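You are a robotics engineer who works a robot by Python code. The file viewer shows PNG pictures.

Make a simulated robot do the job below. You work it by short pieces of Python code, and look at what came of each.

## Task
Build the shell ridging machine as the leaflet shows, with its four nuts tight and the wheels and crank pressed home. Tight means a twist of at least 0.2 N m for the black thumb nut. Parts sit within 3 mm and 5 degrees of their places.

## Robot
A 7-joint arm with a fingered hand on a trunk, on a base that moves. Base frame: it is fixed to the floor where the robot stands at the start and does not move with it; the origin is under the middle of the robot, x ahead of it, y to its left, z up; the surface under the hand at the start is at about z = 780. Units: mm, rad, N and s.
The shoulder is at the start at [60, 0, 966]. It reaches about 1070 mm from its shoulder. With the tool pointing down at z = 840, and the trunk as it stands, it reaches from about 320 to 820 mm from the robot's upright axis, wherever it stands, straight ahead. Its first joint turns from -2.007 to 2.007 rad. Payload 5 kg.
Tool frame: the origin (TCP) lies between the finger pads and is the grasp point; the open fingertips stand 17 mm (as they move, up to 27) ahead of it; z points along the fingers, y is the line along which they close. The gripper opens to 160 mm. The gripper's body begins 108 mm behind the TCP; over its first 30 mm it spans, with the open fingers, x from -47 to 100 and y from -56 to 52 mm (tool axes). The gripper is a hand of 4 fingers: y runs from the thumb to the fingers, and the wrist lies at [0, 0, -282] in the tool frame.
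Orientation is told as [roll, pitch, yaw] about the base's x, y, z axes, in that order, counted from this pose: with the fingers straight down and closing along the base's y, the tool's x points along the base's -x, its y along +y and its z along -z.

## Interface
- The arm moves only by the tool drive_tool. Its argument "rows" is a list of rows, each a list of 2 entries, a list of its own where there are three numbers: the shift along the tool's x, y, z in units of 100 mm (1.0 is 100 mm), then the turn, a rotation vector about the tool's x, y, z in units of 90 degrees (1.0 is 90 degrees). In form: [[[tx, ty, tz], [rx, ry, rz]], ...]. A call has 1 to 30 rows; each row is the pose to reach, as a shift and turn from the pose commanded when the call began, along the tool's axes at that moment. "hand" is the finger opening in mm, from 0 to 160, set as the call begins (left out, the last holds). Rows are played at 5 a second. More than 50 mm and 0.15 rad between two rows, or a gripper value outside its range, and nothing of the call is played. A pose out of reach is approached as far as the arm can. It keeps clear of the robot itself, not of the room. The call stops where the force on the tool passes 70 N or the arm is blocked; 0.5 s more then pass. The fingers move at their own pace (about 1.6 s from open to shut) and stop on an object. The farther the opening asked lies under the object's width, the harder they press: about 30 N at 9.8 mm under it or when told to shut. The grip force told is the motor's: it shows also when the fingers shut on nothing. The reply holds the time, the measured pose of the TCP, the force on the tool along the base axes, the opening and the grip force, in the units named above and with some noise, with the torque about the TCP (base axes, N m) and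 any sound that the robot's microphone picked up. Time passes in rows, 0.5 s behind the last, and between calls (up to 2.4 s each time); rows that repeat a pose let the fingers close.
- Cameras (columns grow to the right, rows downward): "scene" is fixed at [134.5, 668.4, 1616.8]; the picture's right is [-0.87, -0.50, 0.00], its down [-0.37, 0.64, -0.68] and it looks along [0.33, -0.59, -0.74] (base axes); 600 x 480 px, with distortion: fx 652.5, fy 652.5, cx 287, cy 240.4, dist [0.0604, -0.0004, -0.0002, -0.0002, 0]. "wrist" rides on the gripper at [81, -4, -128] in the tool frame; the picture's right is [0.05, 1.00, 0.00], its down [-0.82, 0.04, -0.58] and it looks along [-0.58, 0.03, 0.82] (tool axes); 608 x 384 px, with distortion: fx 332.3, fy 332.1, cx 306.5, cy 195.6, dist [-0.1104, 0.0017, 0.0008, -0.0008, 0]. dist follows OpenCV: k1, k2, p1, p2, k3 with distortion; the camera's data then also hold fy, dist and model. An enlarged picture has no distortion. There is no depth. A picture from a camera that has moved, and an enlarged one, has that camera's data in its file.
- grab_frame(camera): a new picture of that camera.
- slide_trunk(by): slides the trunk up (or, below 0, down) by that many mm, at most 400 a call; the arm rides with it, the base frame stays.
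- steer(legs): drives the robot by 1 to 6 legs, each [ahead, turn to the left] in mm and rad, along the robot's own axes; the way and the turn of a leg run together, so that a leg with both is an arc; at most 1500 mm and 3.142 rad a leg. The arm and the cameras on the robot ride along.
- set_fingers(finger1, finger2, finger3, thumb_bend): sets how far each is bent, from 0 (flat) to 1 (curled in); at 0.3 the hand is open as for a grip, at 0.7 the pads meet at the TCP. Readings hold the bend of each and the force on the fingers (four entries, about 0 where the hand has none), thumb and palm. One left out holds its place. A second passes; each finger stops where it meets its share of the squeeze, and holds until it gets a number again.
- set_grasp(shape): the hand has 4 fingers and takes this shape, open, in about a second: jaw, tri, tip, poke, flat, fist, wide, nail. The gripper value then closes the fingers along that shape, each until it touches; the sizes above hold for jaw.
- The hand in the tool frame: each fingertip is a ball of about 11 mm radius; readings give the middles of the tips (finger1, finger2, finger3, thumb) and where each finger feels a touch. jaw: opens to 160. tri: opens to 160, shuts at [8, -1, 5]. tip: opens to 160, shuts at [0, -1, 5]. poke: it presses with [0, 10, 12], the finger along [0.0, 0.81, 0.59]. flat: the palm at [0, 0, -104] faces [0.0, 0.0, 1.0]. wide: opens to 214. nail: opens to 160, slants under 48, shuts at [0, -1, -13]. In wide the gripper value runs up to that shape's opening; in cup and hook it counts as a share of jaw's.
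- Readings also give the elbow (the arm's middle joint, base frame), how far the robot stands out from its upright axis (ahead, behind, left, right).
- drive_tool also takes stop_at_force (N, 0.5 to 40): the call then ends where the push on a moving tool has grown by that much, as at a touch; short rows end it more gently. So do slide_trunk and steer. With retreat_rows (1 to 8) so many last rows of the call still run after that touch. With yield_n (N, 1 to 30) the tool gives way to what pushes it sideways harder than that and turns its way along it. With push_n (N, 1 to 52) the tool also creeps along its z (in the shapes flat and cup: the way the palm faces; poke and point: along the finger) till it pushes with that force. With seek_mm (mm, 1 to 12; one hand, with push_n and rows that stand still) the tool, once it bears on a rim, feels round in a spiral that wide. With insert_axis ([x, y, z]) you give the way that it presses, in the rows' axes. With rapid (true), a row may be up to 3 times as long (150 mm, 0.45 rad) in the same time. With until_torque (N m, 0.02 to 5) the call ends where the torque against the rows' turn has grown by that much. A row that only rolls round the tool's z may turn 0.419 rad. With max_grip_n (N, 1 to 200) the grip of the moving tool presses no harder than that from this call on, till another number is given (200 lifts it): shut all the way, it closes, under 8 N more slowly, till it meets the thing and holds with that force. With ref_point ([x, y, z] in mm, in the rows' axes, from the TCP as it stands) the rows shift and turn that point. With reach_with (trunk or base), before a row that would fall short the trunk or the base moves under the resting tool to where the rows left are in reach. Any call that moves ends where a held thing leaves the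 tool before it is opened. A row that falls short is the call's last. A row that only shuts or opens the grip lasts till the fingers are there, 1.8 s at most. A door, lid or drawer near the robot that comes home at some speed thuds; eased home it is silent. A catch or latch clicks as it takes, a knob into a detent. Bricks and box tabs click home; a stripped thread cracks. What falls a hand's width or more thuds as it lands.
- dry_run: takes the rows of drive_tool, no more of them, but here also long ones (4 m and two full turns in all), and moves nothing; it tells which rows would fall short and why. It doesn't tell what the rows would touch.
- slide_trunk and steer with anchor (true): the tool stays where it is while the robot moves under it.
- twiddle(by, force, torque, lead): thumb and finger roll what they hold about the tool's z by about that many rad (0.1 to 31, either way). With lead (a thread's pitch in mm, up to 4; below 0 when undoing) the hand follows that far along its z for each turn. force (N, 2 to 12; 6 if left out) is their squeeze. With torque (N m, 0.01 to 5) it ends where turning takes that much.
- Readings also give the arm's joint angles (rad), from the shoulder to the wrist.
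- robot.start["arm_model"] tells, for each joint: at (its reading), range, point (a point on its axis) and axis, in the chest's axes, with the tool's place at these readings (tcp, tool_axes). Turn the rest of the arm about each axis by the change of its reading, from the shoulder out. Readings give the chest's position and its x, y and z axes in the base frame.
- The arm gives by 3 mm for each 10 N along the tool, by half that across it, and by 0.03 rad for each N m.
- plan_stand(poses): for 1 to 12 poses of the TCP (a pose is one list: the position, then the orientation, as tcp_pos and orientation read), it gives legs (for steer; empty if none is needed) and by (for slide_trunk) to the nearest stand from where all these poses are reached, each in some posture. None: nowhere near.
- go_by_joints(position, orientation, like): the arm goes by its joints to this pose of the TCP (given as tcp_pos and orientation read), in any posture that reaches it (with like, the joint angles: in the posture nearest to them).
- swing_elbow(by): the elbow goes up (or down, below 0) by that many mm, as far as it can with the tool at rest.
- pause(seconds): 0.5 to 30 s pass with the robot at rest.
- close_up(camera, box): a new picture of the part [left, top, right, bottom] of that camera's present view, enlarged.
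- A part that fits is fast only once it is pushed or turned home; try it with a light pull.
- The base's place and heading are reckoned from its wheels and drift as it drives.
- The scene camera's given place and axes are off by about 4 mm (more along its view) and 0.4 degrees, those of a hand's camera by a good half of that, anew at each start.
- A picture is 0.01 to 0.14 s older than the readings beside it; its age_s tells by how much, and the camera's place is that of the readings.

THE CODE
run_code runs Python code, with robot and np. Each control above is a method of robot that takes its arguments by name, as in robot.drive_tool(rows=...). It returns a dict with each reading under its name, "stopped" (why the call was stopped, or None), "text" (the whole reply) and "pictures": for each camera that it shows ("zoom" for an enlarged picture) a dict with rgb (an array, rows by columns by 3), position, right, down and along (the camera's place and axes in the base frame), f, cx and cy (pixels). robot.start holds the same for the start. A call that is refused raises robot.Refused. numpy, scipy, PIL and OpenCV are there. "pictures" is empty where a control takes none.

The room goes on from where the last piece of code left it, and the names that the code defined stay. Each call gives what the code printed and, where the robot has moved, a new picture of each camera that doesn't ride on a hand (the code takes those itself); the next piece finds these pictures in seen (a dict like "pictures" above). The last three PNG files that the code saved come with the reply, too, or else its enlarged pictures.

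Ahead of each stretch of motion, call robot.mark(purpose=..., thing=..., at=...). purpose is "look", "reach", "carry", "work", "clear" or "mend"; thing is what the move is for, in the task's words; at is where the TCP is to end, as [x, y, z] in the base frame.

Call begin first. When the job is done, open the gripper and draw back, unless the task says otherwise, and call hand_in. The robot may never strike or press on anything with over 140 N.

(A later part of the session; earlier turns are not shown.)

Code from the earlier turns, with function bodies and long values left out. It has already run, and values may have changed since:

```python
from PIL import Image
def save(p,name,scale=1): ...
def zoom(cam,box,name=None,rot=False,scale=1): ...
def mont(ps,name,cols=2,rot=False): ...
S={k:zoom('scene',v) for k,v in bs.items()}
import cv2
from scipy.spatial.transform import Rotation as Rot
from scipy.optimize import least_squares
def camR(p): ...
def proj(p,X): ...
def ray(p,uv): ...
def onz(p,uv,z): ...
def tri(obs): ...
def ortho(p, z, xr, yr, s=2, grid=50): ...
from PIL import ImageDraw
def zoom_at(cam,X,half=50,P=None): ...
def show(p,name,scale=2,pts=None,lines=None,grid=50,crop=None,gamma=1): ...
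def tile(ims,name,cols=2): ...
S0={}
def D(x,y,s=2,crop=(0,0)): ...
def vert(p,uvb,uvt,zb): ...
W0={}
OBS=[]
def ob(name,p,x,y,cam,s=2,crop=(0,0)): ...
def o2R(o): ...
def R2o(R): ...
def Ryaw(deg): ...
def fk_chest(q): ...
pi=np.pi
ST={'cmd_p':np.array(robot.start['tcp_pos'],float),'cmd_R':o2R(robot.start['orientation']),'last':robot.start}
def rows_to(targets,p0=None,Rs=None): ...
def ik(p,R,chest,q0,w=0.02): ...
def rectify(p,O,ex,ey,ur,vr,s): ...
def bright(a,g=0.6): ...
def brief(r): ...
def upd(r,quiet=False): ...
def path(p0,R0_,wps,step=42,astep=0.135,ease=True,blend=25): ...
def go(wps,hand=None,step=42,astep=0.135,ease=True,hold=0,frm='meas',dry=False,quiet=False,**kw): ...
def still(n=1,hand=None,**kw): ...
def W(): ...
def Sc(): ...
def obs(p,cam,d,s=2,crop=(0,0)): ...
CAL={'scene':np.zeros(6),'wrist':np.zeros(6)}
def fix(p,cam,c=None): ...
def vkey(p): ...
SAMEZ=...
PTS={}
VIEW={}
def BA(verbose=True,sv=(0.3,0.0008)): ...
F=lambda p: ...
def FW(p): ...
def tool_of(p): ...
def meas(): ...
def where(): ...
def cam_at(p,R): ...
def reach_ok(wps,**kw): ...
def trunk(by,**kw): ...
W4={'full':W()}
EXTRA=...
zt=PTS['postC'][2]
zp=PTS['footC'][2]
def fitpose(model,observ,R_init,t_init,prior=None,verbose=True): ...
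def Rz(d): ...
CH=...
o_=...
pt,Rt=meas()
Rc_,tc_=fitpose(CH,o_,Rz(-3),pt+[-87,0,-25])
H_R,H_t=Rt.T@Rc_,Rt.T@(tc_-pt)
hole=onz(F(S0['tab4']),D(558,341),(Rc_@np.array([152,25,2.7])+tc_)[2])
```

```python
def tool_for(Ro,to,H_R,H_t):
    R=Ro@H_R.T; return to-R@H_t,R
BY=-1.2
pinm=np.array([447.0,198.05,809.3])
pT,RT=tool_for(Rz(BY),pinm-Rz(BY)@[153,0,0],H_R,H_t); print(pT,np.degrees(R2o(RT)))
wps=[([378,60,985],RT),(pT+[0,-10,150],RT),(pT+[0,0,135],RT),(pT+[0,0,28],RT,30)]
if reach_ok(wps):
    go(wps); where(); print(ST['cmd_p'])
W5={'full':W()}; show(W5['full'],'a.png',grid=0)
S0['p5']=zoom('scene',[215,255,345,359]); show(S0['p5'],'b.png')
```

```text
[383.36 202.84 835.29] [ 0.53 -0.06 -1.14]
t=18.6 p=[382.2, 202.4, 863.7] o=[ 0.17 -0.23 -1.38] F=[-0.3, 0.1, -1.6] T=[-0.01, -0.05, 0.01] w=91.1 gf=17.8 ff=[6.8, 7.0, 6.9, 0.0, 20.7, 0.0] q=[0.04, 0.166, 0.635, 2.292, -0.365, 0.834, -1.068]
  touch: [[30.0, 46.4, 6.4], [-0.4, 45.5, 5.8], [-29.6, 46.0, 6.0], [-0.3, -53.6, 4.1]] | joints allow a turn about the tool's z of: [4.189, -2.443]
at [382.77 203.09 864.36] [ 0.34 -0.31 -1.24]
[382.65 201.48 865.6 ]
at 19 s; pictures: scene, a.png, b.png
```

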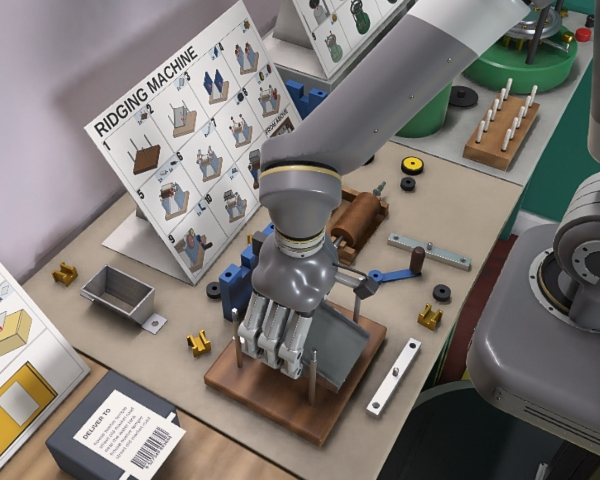

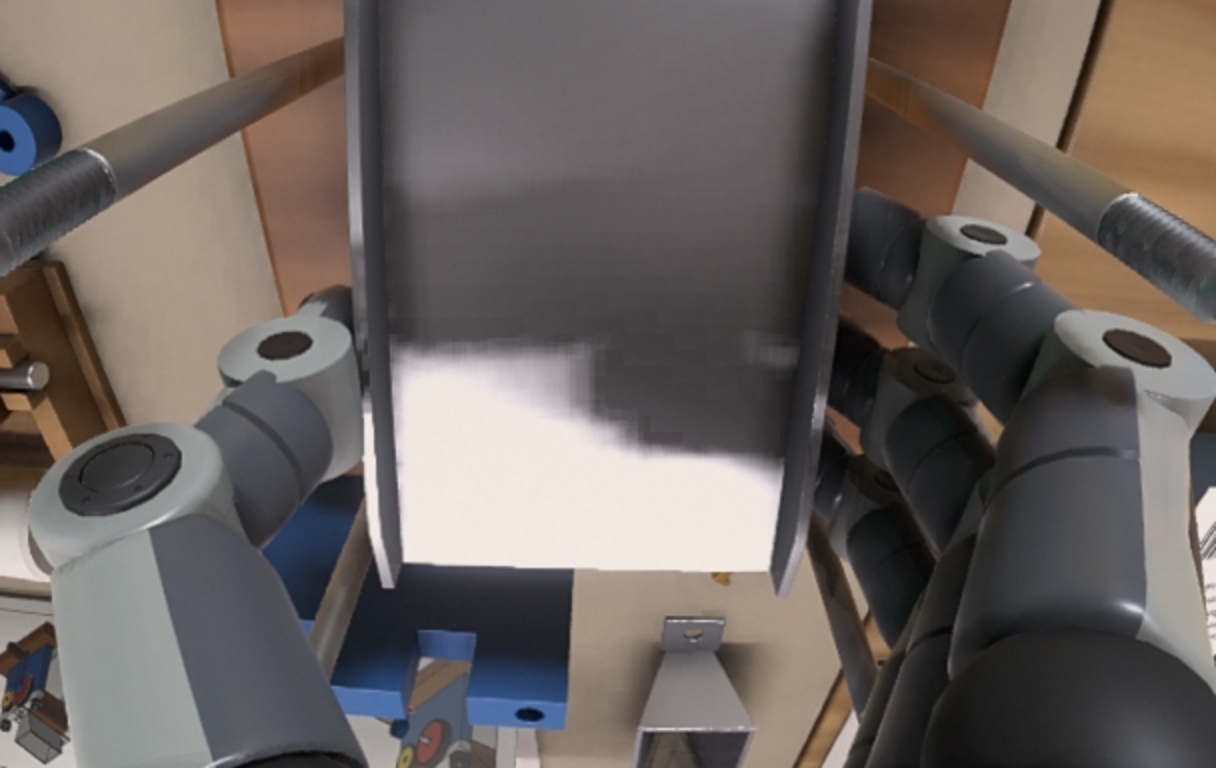

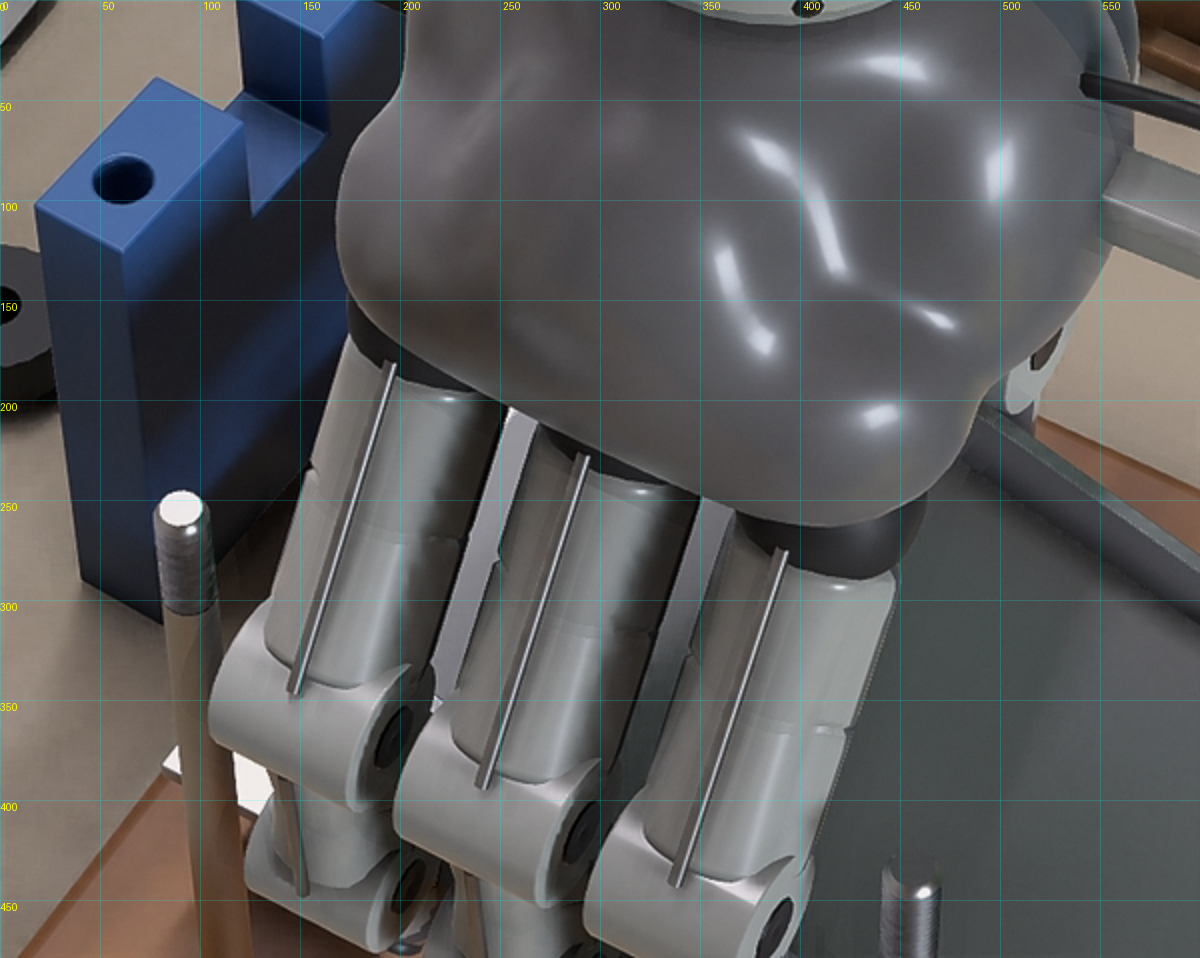

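```python
W5['far']=zoom('wrist',[160,240,388,384]); W5['L']=zoom('wrist',[0,10,200,136]); W5['R']=zoom('wrist',[408,20,608,146])
posts={'A':[440.48,261.64],'B':[325.57,264.09],'C':[322.99,137.21],'D':[437.83,134.78]}
def cyl(c,r,z0,z1,p):
    v=np.array(c)-p['position'][:2]; n=np.array([-v[1],v[0]])/np.linalg.norm(v)*r
    return [[[*(c+n),z0],[*(c+n),z1]],[[*(c-n),z0],[*(c-n),z1]]]
def circ(c,r,ax=(0,0,1),n=40):
    ax=np.array(ax,float);ax/=np.linalg.norm(ax);a=np.cross(ax,[1,0,0] if abs(ax[0])<.9 else [0,1,0]);a/=np.linalg.norm(a);b=np.cross(ax,a);t=np.linspace(0,2*pi,n+1)
    return np.array(c,float)+r*(np.outer(np.cos(t),a)+np.outer(np.sin(t),b))
for k,n,nm in [('L','C','a.png'),('R','B','b.png')]:
    p=FW(W5[k]); show(p,nm,lines=cyl(np.array(posts[n]),3.9,810,940,p)+[circ([*posts[n],921],3.9)])
show(W5['far'],'c.png')
```

```text
at 19 s; pictures: a.png, b.png, c.png
```

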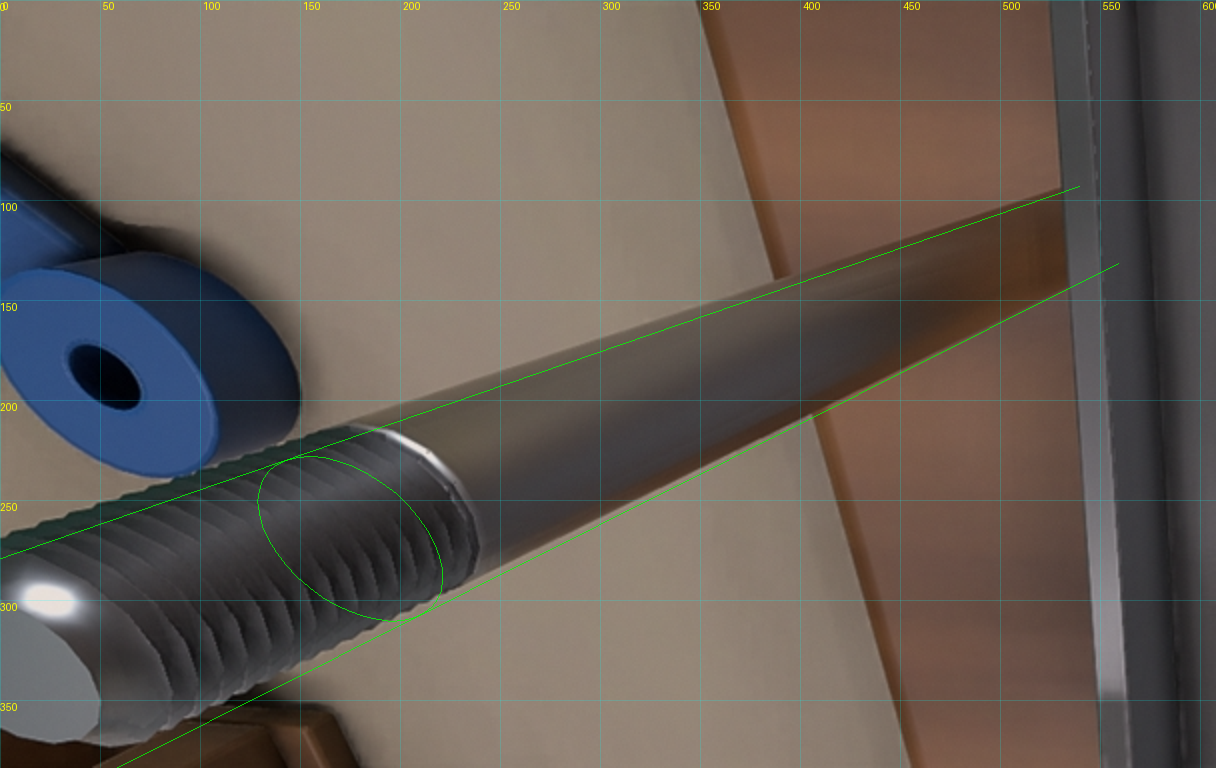

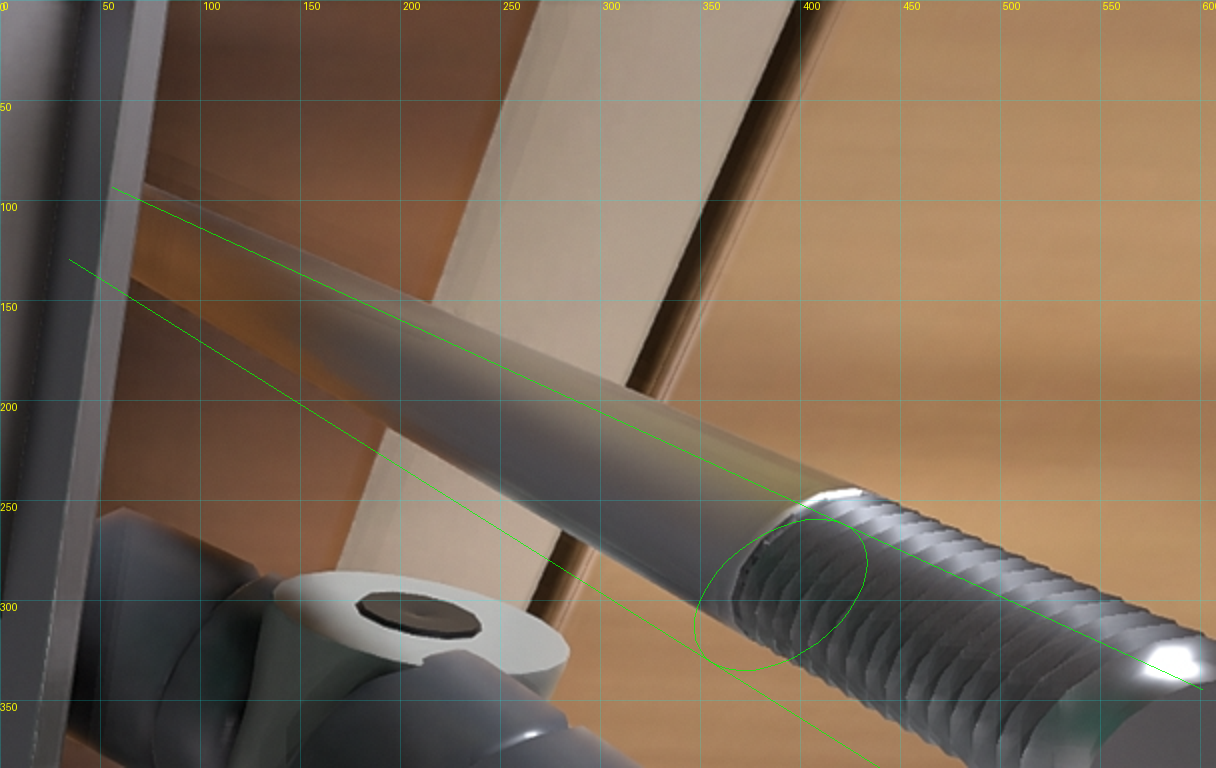

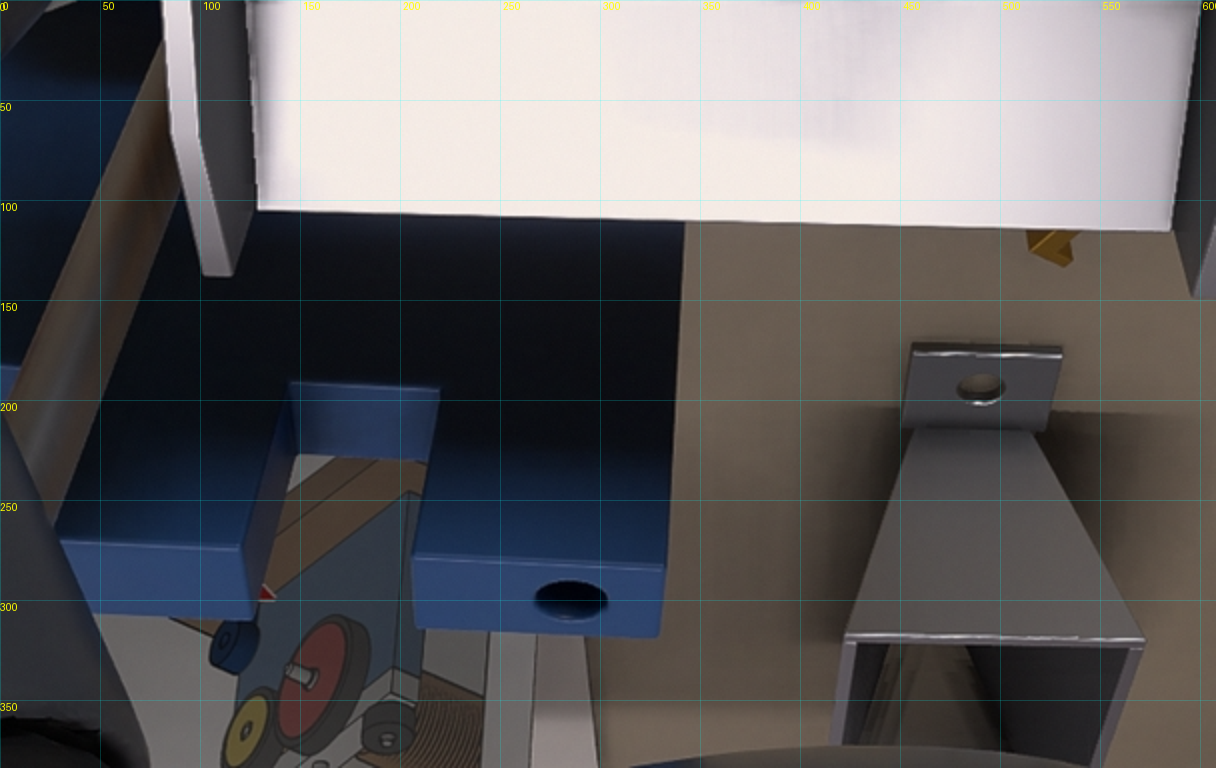

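```python
obs(W5['L'],'wrist',{'ringC':(387,506),'crank_h':(105,376)});obs(W5['R'],'wrist',{'ringB':(817,565)})
obs(S0['B'],'scene',{'ringB':(522,226)});obs(S0['C'],'scene',{'ringC':(595,224),'crank_h':(787,66)})
obs(W4['post'],'wrist',{'ringC':(500,408)})
obs(W5['far'],'wrist',{'f1_hL':(571,600),'f1_c1':(659,637),'f1_c2':(665,567),'f1_s1':(417,629),'f1_s2':(412,556),'f1_s3':(251,620),'f1_s4':(239,546),'f1_b1':(291,383),'hop_h1':(981,387),'hop_c1':(912,352),'hop_c2':(1062,356),'hop_t1':(845,635),'hop_t2':(1144,640)})
obs(S['hop'],'scene',{'hop_t1':(1090-600,199),'hop_t2':(980-600,317)},s=1)
EXTRA+=[lambda X:(X('ringC')-X('footC'))[:2]/0.3,lambda X:(X('ringB')-X('footB'))[:2]/0.3]; SAMEZ.append(['ringB','ringC']);SAMEZ.append(['hop_h1','hop_c1','hop_c2'])
OBS[:]=[o for o in OBS if not(o[0]=='f1_b1' and o[2] is W0['f1']) and not(o[0]=='f1_bot' and o[2] is W0['f1'] and False)]
BA(False)
def base_est():
    global posts,pinm,BY,ZP,ZT
    ZT=PTS['postC'][2];ZP=PTS['footC'][2]
    posts={k:onz(F(S0[k]),D(*t_),ZT)[:2] for k,t_ in [('A',(473,121)),('B',(527,112)),('C',(607,106)),('D',(548,134))]}
    p1=vert(F(S0['A']),D(663,526),D(658,458),ZP)[0];p2=vert(F(S0['A']),D(879,236),D(876,168),ZP)[0];pinm=(p1+p2)/2
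    v=posts['A']+posts['D']-posts['B']-posts['C'];w=posts['A']+posts['B']-posts['C']-posts['D']
    BY=(np.degrees(np.arctan2(v[1],v[0]))+np.degrees(np.arctan2(-w[0],w[1])))/2
    print(posts,ZT,ZP,pinm,BY,np.linalg.norm(v)/2,np.linalg.norm(w)/2)
base_est()
for n in ['postC','footC','footB','ringB','ringC','ch_rL','ch_rR','ch_fLb','f1_bot','f1_hL','f1_hR','hop_h1']: print(n,PTS[n])
o_=[(FW(W4['ch']),'rR',D(133,938-768,2,(0,100))),(FW(W4['ch']),'rL',D(1070,959-768,2,(0,100))),
(F(S0['ch4']),'fL',D(868,809)),(F(S0['ch4']),'fLb',D(859,874)),(F(S0['ch4']),'fR',D(1125,438)),(F(S0['tab4']),'tabL',D(366,421))]
pt,Rt=tool_of(W4['ch'])
Rc_,tc_=fitpose(CH,o_,Rz(-3),pt+[-87,0,-25])
H_R,H_t=Rt.T@Rc_,Rt.T@(tc_-pt); print(H_t)
pT,RT=tool_for(Rz(BY),pinm-Rz(BY)@[153,0,0],H_R,H_t); print(pT,np.degrees(R2o(RT)))
```

```text
scene [1.62 0.97 8.64] [-0.26 -0.06 -0.29] sd [1.56 1.75 2.34] 
wrist [ 0.04 -0.   -1.48] [-0.31 -0.06 -0.22] sd [0.58 1.41 1.95] [0.06 0.08 0.09] 
rms 0.17849659502010273
(np.float64(280.5), np.float64(-136.0), np.float64(1042.1)) [ 0.08  0.09 -0.08] [ 0.01 -0.01 -0.01]
(np.float64(294.4), np.float64(21.5), np.float64(1102.4)) [ 0.07 -0.67 -0.23] [-0.04 -0.01  0.01]
(np.float64(300.7), np.float64(200.3), np.float64(992.3)) [-0.41  0.09  0.27] [-0.01  0.04  0.01]
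(np.float64(363.5), np.float64(-28.8), np.float64(1179.8)) [-0.1  -0.1  -0.07] [-0.05 -0.    0.01]
(np.float64(463.9), np.float64(12.2), np.float64(1215.9)) [0.32 0.46 0.1 ] [ 0.12 -0.02 -0.03]
bad [('f1_bot', 'wrist', np.float64(0.7)), ('f1_b1', 'wrist', np.float64(0.67)), ('f1_bot', 'wrist', np.float64(0.65)), ('f1_c4', 'wrist', np.float64(0.41)), ('hop_c1', 'wrist', np.float64(0.4)), ('L_BR', 'wrist', np.float64(0.39))]
{'A': array([440.63, 262.73]), 'B': array([325.21, 265.05]), 'C': array([322.72, 137.66]), 'D': array([438.05, 135.38])} 939.6125393613283 807.6229097350086 [447.18 199.02 807.62] -1.1401616440508313 115.39543820683322 127.39371511502182
postC [322.67 137.65 939.61]
footC [322.43 137.63 807.62]
footB [324.78 265.42 807.7 ]
ringB [324.9  265.46 919.33]
ringC [322.39 137.72 919.2 ]
ch_rL [ 330.62 -266.12  837.81]
ch_rR [ 232.31 -262.95  837.8 ]
ch_fLb [ 334.65 -128.78  783.01]
f1_bot [491.28  53.03 783.05]
f1_hL [509.16 178.85 881.71]
f1_hR [501.01  63.76 881.61]
hop_h1 [603.36 251.5  785.15]
t [286.02  21.92 947.14] rpy [-0.65  0.01 -3.01] res mm [-0.22 -0.32  0.71 -0.47 -0.06 -0.14 -0.53 -0.48 -0.51 -0.03  0.74 -0.25]
[89.4  -3.63 26.88]
[383.71 203.65 834.38] [ 0.58  0.1  -1.13]
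at 19 s; pictures: none, as the robot has not moved
```

```python
r=go([(pT+[0,0,20],RT,5),(pT+[0,0,-3],RT,5)],stop_at_force=5,ease=False); where(); print(ST['cmd_p'],pT)
S0['p6']=zoom('scene',[200,300,380,444]); show(S0['p6'],'b.png')
```

```text
t=20.7 p=[382.1, 202.4, 835.6] o=[ 0.69  0.29 -0.97] F=[0.3, 2.1, -2.3] T=[0.07, 0.01, 0.13] w=91.1 gf=18.4 ff=[7.0, 7.1, 7.2, 0.1, 19.4, 0.0] q=[0.017, 0.234, 0.611, 2.309, -0.398, 0.749, -1.007]
  STOPPED: stopped in row 7: the force on the tool changed by as much as was asked; the commanded pose now lies on the row's line, as far along as the tool got
  touch: [[29.6, 45.6, 6.8], [0.1, 46.2, 6.1], [-29.7, 46.2, 5.4], [-0.1, -53.1, 4.3]] | joints allow a turn about the tool's z of: [4.363, -2.443] | stopped in row 7: the force on the tool changed by as much as was asked; the commanded pose now lies on the row's line, as far along as the tool got
at [384.26 202.71 835.97] [ 0.83  0.14 -0.74]
[384.26 202.71 835.97] [383.71 203.65 834.38]
at 21 s; pictures: scene, b.png
```

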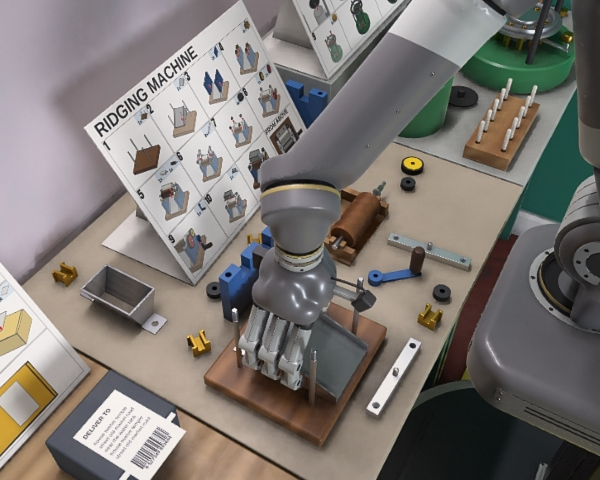

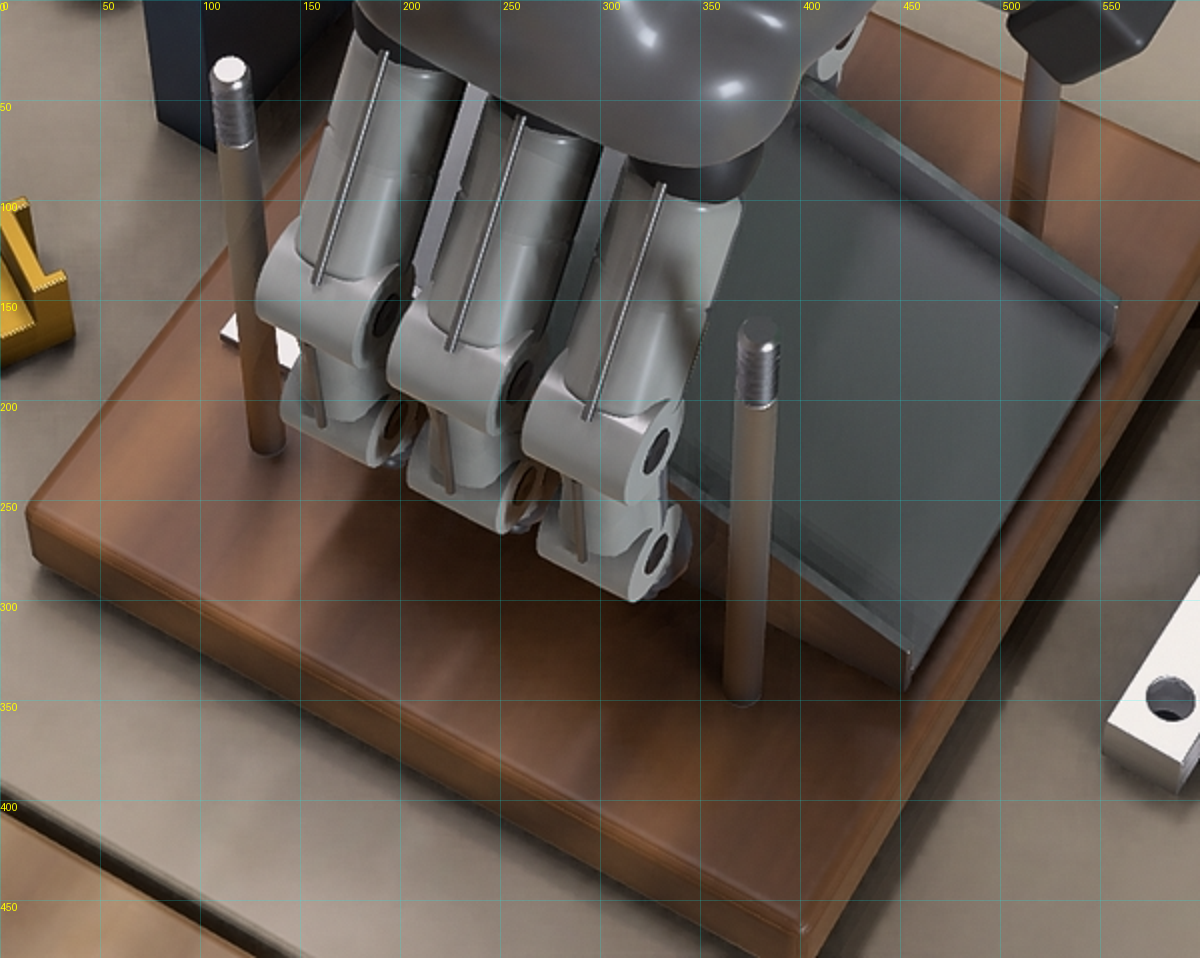

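```python
robot.mark(purpose='clear',thing='chute',at=[384,203,975])
still(3,hand=112)
p,R=meas()
go([(p+[0,0,10],Ryaw(BY),10),([383,203,975],Ryaw(BY))],quiet=True)
r=upd(robot.set_grasp(shape='tip')); print(r['fingertips'])
where()
W6={'full':W()}; show(W6['full'],'a.png',grid=0)
S0['p7']=zoom('scene',[200,280,380,424]); show(S0['p7'],'b.png')
```

```text
t=22.4 p=[382.4, 201.9, 835.4] o=[ 0.69  0.11 -1.09] F=[-0.3, 0.4, -0.1] T=[0.0, -0.03, 0.02] w=111.5 gf=0.1 ff=[0.1, 0.0, 0.1, 0.1, 0.1, 0.0] q=[0.016, 0.236, 0.609, 2.309, -0.4, 0.749, -1.002]
  mean force: [0.21, 0.43, -0.45] | joints allow a turn about the tool's z of: [4.363, -2.443]
t=25.6 p=[383.7, 203.2, 974.5] o=[ 0.17  0.23 -0.97] F=[0.4, 0.5, 1.3] T=[0.02, 0.03, -0.01] w=159.9 gf=0.0 ff=[0.0, 0.0, 0.0, 0.1, 0.0, 0.0] q=[0.084, -0.045, 0.628, 2.152, -0.297, 1.206, -1.358]
[[29.5, 121.4, -11.4], [-0.4, 90.9, 5.8], [-30.0, 121.5, -12.4], [-0.2, -90.2, 5.2]]
at [384.98 203.18 973.33] [ 0.19  0.13 -0.95]
at 26 s; pictures: scene, a.png, b.png
```

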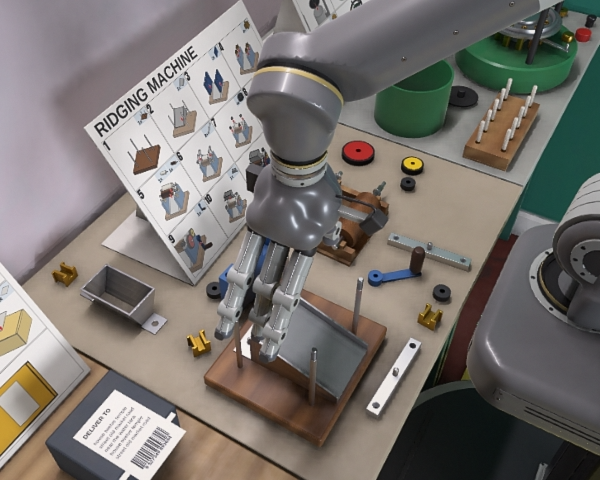

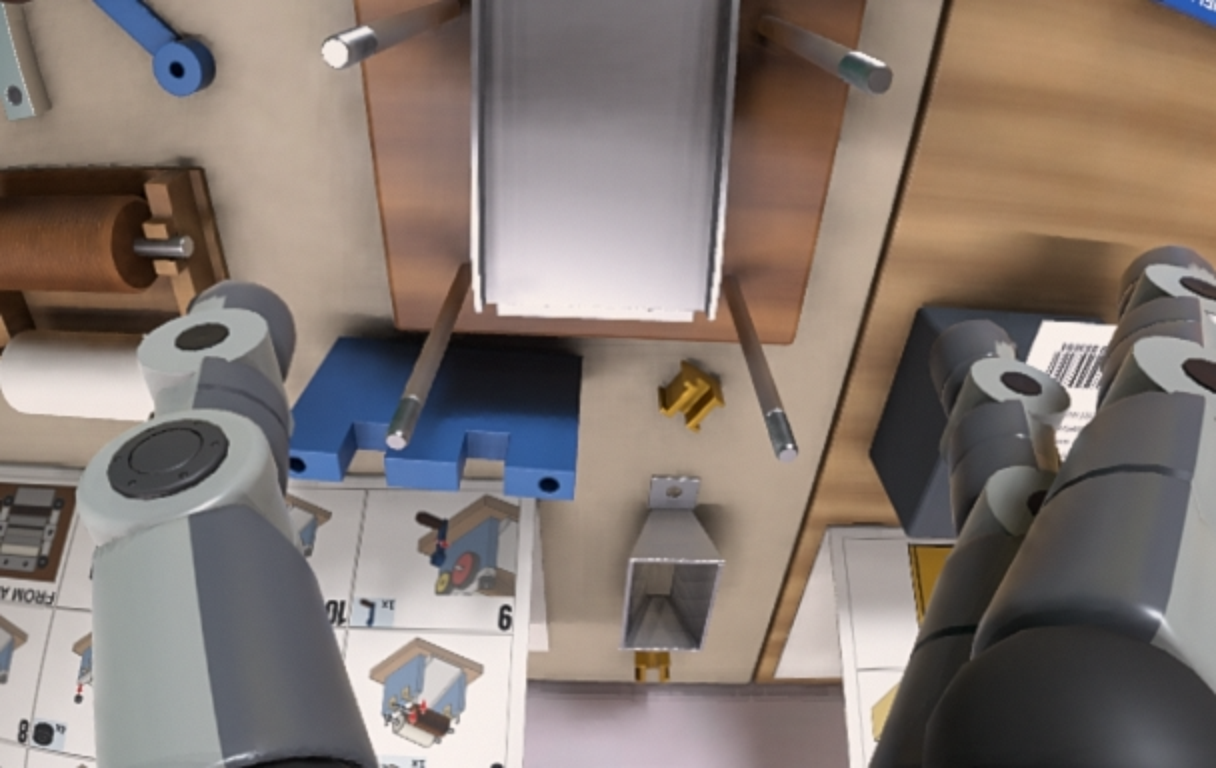

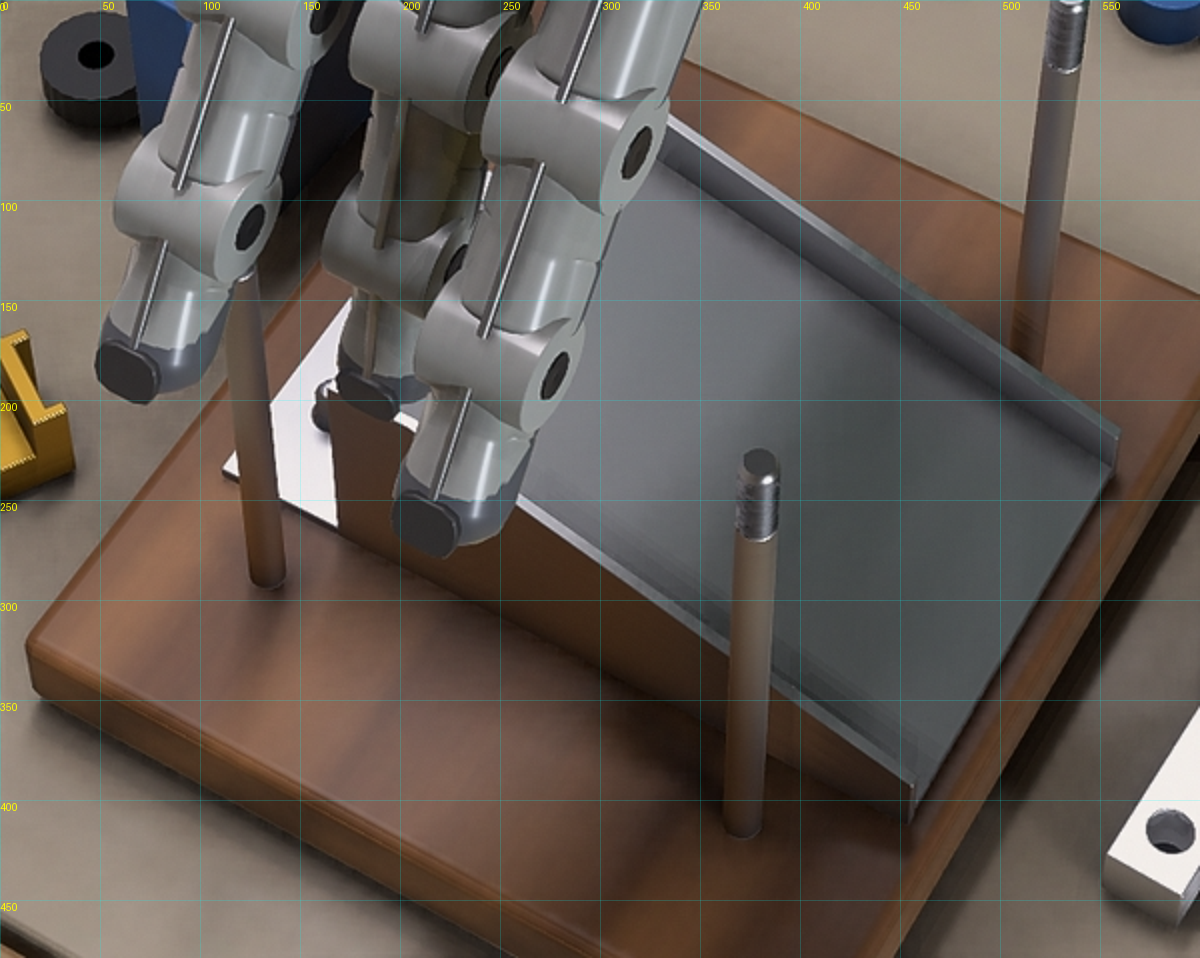

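```python
CR={}
def crops(cam,pts,name,mm=30,size=300,cols=4,rings=None,gamma=0.8):
    """enlarged crops about predicted points; the cross marks the prediction; ticks every 20 px"""
    P=robot.grab_frame(camera=cam)['pictures'][cam]; ims=[]; CR.clear()
    for n,X in pts.items():
        X=np.asarray(X,float); Pf=fix(P,cam); d=(X-Pf['position'])@camR(Pf)[2]
        half=max(P['rgb'].shape[1]/12,mm*P['f']/d*0.85)
        z=zoom_at(cam,X,half,Pf); zf=fix(z,cam); u,v=proj(zf,X)[0]; s=size/(mm*z['f']/d)
        M=np.array([[s,0,size/2-s*u],[0,s,size/2-s*v]])
        a=cv2.warpAffine(np.asarray(z['rgb']).astype(np.uint8),M,(size,size),flags=cv2.INTER_CUBIC); a=bright(a,gamma)
        im=Image.fromarray(a);dr=ImageDraw.Draw(im,'RGBA');c=size/2
        for (x0,y0,x1,y1) in [(c-8,c,c-2,c),(c+2,c,c+8,c),(c,c-8,c,c-2),(c,c+2,c,c+8)]: dr.line([(x0,y0),(x1,y1)],fill=(255,0,0,255))
        if rings and n in rings:
            for L in rings[n]:
                q=proj(zf,L); dr.line([(s*(a_-u)+c,s*(b_-v)+c) for a_,b_ in q],fill=(0,255,0,220))
        dr.text((3,3),n,fill=(255,255,0,255)); k=len(ims)
        CR[n]=(z,cam,u,v,s,(k%cols)*size+c,(k//cols)*size+c); ims.append(im)
    tile(ims,name,cols)
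def uvc(n,x,y):
    z,cam,u,v,s,cx,cy=CR[n]; return (u+(x-cx)/s,v+(y-cy)/s)
def addc(d):
    for n,(x,y) in d.items(): OBS.append((n,CR[n][1],CR[n][0],uvc(n,x,y)))
pts={'post'+k:[*v,ZT] for k,v in posts.items()}
for n in ['f1_hL','f1_hR','crank_h','hop_h1','bar2_h1','hop_t1','hop_t2','f1_c1']: pts[n]=PTS[n]
crops('wrist',pts,'a.png',mm=24)
```

```text
at 26 s; pictures: a.png
```

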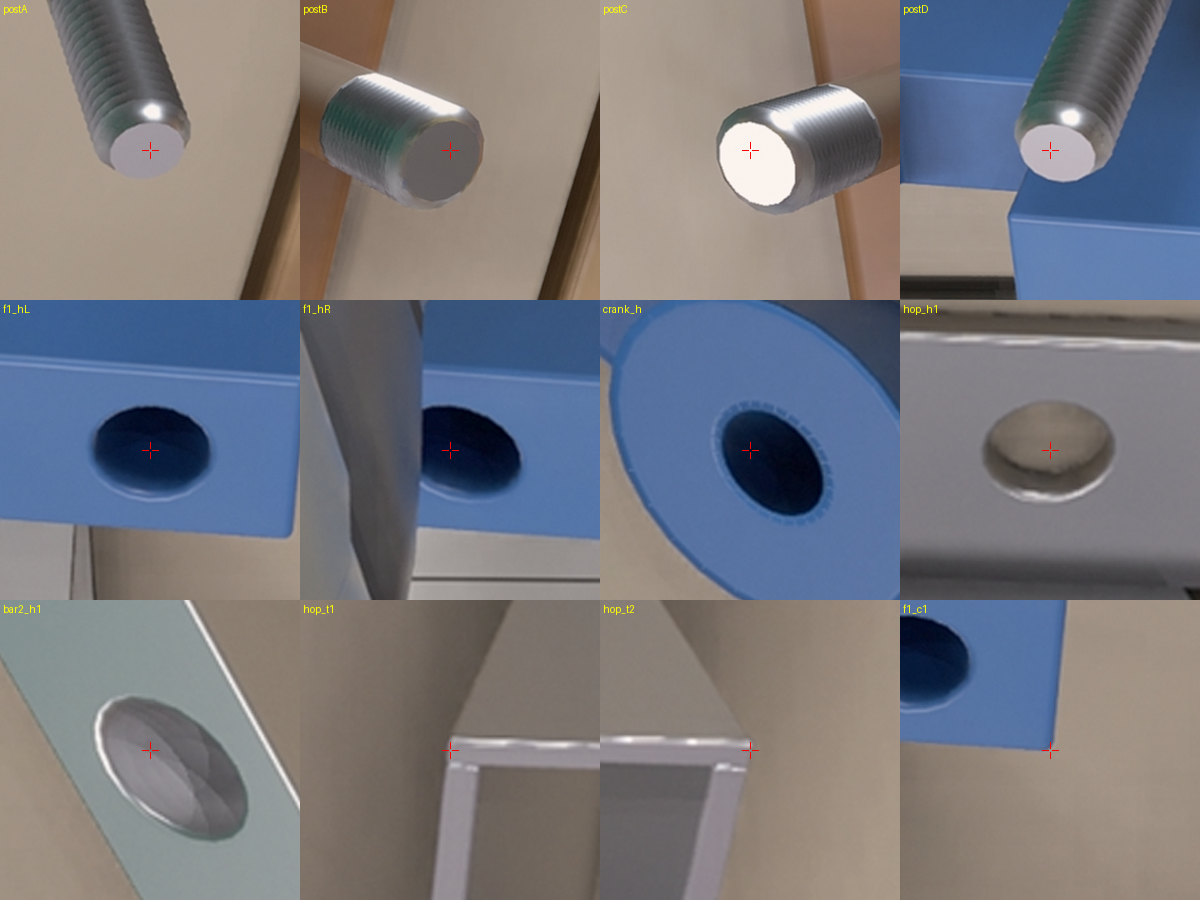

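```python
addc({'postA':(147,150),'postB':(439,159),'postC':(757,164),'postD':(1058,153),'f1_hL':(152,452),'f1_hR':(466,451),'crank_h':(773,463),'hop_h1':(1049,451),'bar2_h1':(172,768),'hop_t1':(450,742),'hop_t2':(751,742),'f1_c1':(1052,752)})
CAL['fs']={'scene':0.,'wrist':0.}
def fix(p,cam,c=None):
    c=CAL[cam] if c is None else c
    R=camR(p); q=dict(p); Rn=Rot.from_rotvec(c[3:6]).as_matrix()@R
    q['position']=np.array(p['position'])+R.T@c[:3]; q['right'],q['down'],q['along']=Rn
    k=1+CAL['fs'][cam]; q['f']=p['f']*k
    if 'fy' in p: q['fy']=p['fy']*k
    return q
def BA(verbose=False,sv=(0.3,0.0008),sf=0.01):
    from scipy.sparse import lil_matrix
    names=sorted({o[0] for o in OBS if sum(1 for x in OBS if x[0]==o[0])>=2}); O_=[o for o in OBS if o[0] in names]; idx={n:i for i,n in enumerate(names)}
    views=sorted({vkey(o[2]) for o in O_ if o[1]=='wrist'})
    X0=np.array([tri([(fix(o[2],o[1]),o[3]) for o in O_ if o[0]==n])[0] for n in names])
    Rc=np.array([camR(o[2]) for o in O_]);Pc=np.array([o[2]['position'] for o in O_])
    dl=np.array([camR(o[2])@ray(o[2],o[3]) for o in O_]); ni=np.array([idx[o[0]] for o in O_])
    isw=np.array([o[1]=='wrist' for o in O_]); vi=np.array([views.index(vkey(o[2])) if o[1]=='wrist' else 0 for o in O_])
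    sig=np.array([max(0.7/o[2]['f'],0.12/np.linalg.norm(X0[idx[o[0]]]-o[2]['position'])) for o in O_]); nv=len(views)
    def f(x,full=False):
        cs,cw,fs=x[:6],x[6:12],x[12:14];V=x[14:14+6*nv].reshape(-1,6);X=x[14+6*nv:].reshape(-1,3)
        c=np.where(isw[:,None],cw+V[vi],cs)
        l=np.einsum('nij,nj->ni',Rc,X[ni]-Pc)-c[:,:3]; l=Rot.from_rotvec(c[:,3:]).apply(l)
        l[:,:2]*=(1+np.where(isw,fs[1],fs[0]))[:,None]
        d=np.linalg.norm(l,axis=1); e=(l/d[:,None]-dl)
        if full: return np.linalg.norm(e,axis=1)*d
        res=[(e/sig[:,None]).ravel(),cs[:3]/[4,4,7],cs[3:]/0.007,cw[:3]/[2.3,2.3,4],cw[3:]/0.004,fs/sf,(V[:,:3]/sv[0]).ravel(),(V[:,3:]/sv[1]).ravel()]
        for g in SAMEZ:
            z=np.array([X[idx[n],2] for n in g if n in idx])
            if len(z)>1: res.append((z-z.mean())/0.3)
        for fn in EXTRA: res.append(np.atleast_1d(fn(lambda n:X[idx[n]])))
        return np.concatenate(res)
    s=least_squares(f,np.r_[CAL['scene'],CAL['wrist'],CAL['fs']['scene'],CAL['fs']['wrist'],np.zeros(6*nv),X0.ravel()],loss='soft_l1',f_scale=2,x_scale='jac')
    x=s.x;CAL['scene']=x[:6];CAL['wrist']=x[6:12];CAL['fs']={'scene':x[12],'wrist':x[13]}
    for i,v in enumerate(views): VIEW[v]=x[14+6*i:20+6*i]
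    X=x[14+6*nv:].reshape(-1,3)
    for n,p in zip(names,X): PTS[n]=p
    e=f(x,True); sd=np.sqrt(np.diag(np.linalg.inv(s.jac.T@s.jac)))
    print('scene',x[:3],np.degrees(x[3:6]),'sd',sd[:3],'\nwrist',x[6:9],np.degrees(x[9:12]),'sd',sd[6:9],np.degrees(sd[9:12]),'\nfocal%',x[12:14]*100,sd[12:14]*100,'rms',round(np.sqrt((e**2).mean()),3),'cost',round(s.cost,1))
    if verbose:
        for v in views: print(np.array(v),VIEW[v][:3],np.degrees(VIEW[v][3:]))
    print('bad',[(O_[i][0],O_[i][1],float(round(e[i],2))) for i in np.argsort(-e)[:5]])
BA(True,sf=1e-5); BA(True); base_est()
for n in ['postA','postB','postC','postD','footC','footB','ringB','ringC','ch_rL','ch_rR','ch_fLb','f1_bot','f1_hL','f1_hR','hop_h1']: print(n,PTS[n])
```

```text
scene [0.56 0.86 8.8 ] [-0.28 -0.12 -0.34] sd [1.45 1.94 2.46] 
wrist [ 0.15  0.29 -1.94] [-0.31  0.04 -0.29] sd [0.54 1.59 2.3 ] [0.06 0.07 0.08] 
focal% [ 0. -0.] [0. 0.] rms 0.179 cost 48.4
[ 280.5 -136.  1042.1] [ 0.07  0.09 -0.07] [ 0.01 -0.01 -0.01]
[ 294.4   21.5 1102.4] [ 0.08 -0.67 -0.11] [-0.04 -0.03  0.02]
[300.7 200.3 992.3] [-0.44  0.3   0.56] [-0.03  0.06  0.02]
[ 303.9  200.3 1101.9] [ 0.05 -0.08 -1.06] [ 0.01  0.02 -0.04]
[ 363.5  -28.8 1179.8] [-0.08 -0.14  0.02] [-0.04 -0.01  0.02]
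[ 463.9   12.2 1215.9] [0.26 0.37 0.29] [ 0.13 -0.02 -0.02]
bad [('f1_bot', 'wrist', 0.7), ('f1_b1', 'wrist', 0.63), ('f1_bot', 'wrist', 0.62), ('hop_t2', 'wrist', 0.39), ('f1_c4', 'wrist', 0.38)]
scene [0.37 0.99 8.05] [-0.29 -0.13 -0.35] sd [1.48 1.96 4.36] 
wrist [ 0.12  0.36 -1.76] [-0.3   0.03 -0.29] sd [0.55 1.61 2.31] [0.06 0.08 0.08] 
focal% [ 0.06 -0.12] [0.39 0.2 ] rms 0.179 cost 48.1
[ 280.5 -136.  1042.1] [ 0.06  0.08 -0.07] [ 0.01 -0.01 -0.01]
[ 294.4   21.5 1102.4] [ 0.08 -0.69 -0.11] [-0.04 -0.03  0.02]
[300.7 200.3 992.3] [-0.42  0.3   0.47] [-0.03  0.05  0.02]
[ 303.9  200.3 1101.9] [ 0.06 -0.07 -1.09] [ 0.01  0.02 -0.04]
[ 363.5  -28.8 1179.8] [-0.09 -0.14  0.05] [-0.04 -0.01  0.01]
[ 463.9   12.2 1215.9] [0.24 0.38 0.3 ] [ 0.13 -0.02 -0.02]
bad [('f1_bot', 'wrist', 0.67), ('f1_b1', 'wrist', 0.64), ('f1_bot', 'wrist', 0.62), ('hop_t2', 'wrist', 0.39), ('f1_c4', 'wrist', 0.38)]
{'A': array([441.09, 262.52]), 'B': array([325.68, 265.03]), 'C': array([323.01, 137.6 ]), 'D': array([438.34, 135.12])} 940.0605274230965 808.1760227671388 [447.54 198.73 808.18] -1.2288458694121096 115.39572803399899 127.44538236728292
postA [441.06 262.55 940.06]
postB [325.67 264.83 939.82]
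postC [323.01 137.59 940.06]
postD [438.35 135.21 940.12]
footC [322.73 137.56 808.18]
footB [325.26 265.34 808.23]
ringB [325.37 265.41 919.75]
ringC [322.67 137.66 919.65]
ch_rL [ 330.25 -266.09  838.63]
ch_rR [ 231.99 -262.77  838.61]
ch_fLb [ 334.51 -128.87  783.69]
f1_bot [491.43  52.68 783.7 ]
f1_hL [509.57 178.39 882.25]
f1_hR [501.2   63.57 882.04]
hop_h1 [603.9  250.81 785.7 ]
at 26 s; pictures: none, as the robot has not moved
```

```python
a=tool_of(W())
r=upd(robot.pause(seconds=0.5)); b_=tool_of(W())
print(a[0],b_[0],np.degrees(R2o(a[1])),np.degrees(R2o(b_[1])))
old={n:CR[n] for n in ['postB','postC']}
for n,(z,cam,u,v,s,_,_) in old.items():
    P=W(); X=PTS[n]
    z2=zoom_at('wrist',X,50.7,fix(P,'wrist')); z1=z
    Hm=np.array([[z1['f']/z2['f'],0,z1['cx']-z2['cx']*z1['f']/z2['f']],[0,z1['f']/z2['f'],z1['cy']-z2['cy']*z1['f']/z2['f']]])
    g2=cv2.warpAffine(cv2.cvtColor(z2['rgb'].astype(np.uint8),7),Hm,(608,384)).astype(np.float32); g1=cv2.cvtColor(z1['rgb'].astype(np.uint8),7).astype(np.float32)
    sl=(slice(int(v)-60,int(v)+60),slice(int(u)-80,int(u)+80))
    print(n,cv2.phaseCorrelate(g1[sl],g2[sl],cv2.createHanningWindow((160,120),5)),z1['f'])
```

```text
t=26.1 p=[383.7, 203.2, 974.6] o=[ 0.06  0.23 -0.97] F=[0.0, -0.3, -0.6] T=[-0.02, 0.03, -0.01] w=160.0 gf=0.1 ff=[0.0, 0.0, 0.0, 0.0, 0.0, 0.1] q=[0.084, -0.045, 0.628, 2.152, -0.297, 1.206, -1.358]
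  mean force: [-0.19, -0.11, 0.11]
[384.98 203.18 973.33] [384.99 203.16 973.34] [ 0.19  0.13 -0.95] [ 0.18  0.12 -0.95]
postB ((0.2010717052401958, -0.12765935776818083), 0.9142008596658706) 1625.7
postC ((0.21829312689557412, 0.12874108445640786), 0.935831079085668) 1602.6
at 26 s; pictures: scene, 166_zoom.png, 168_zoom.png
```

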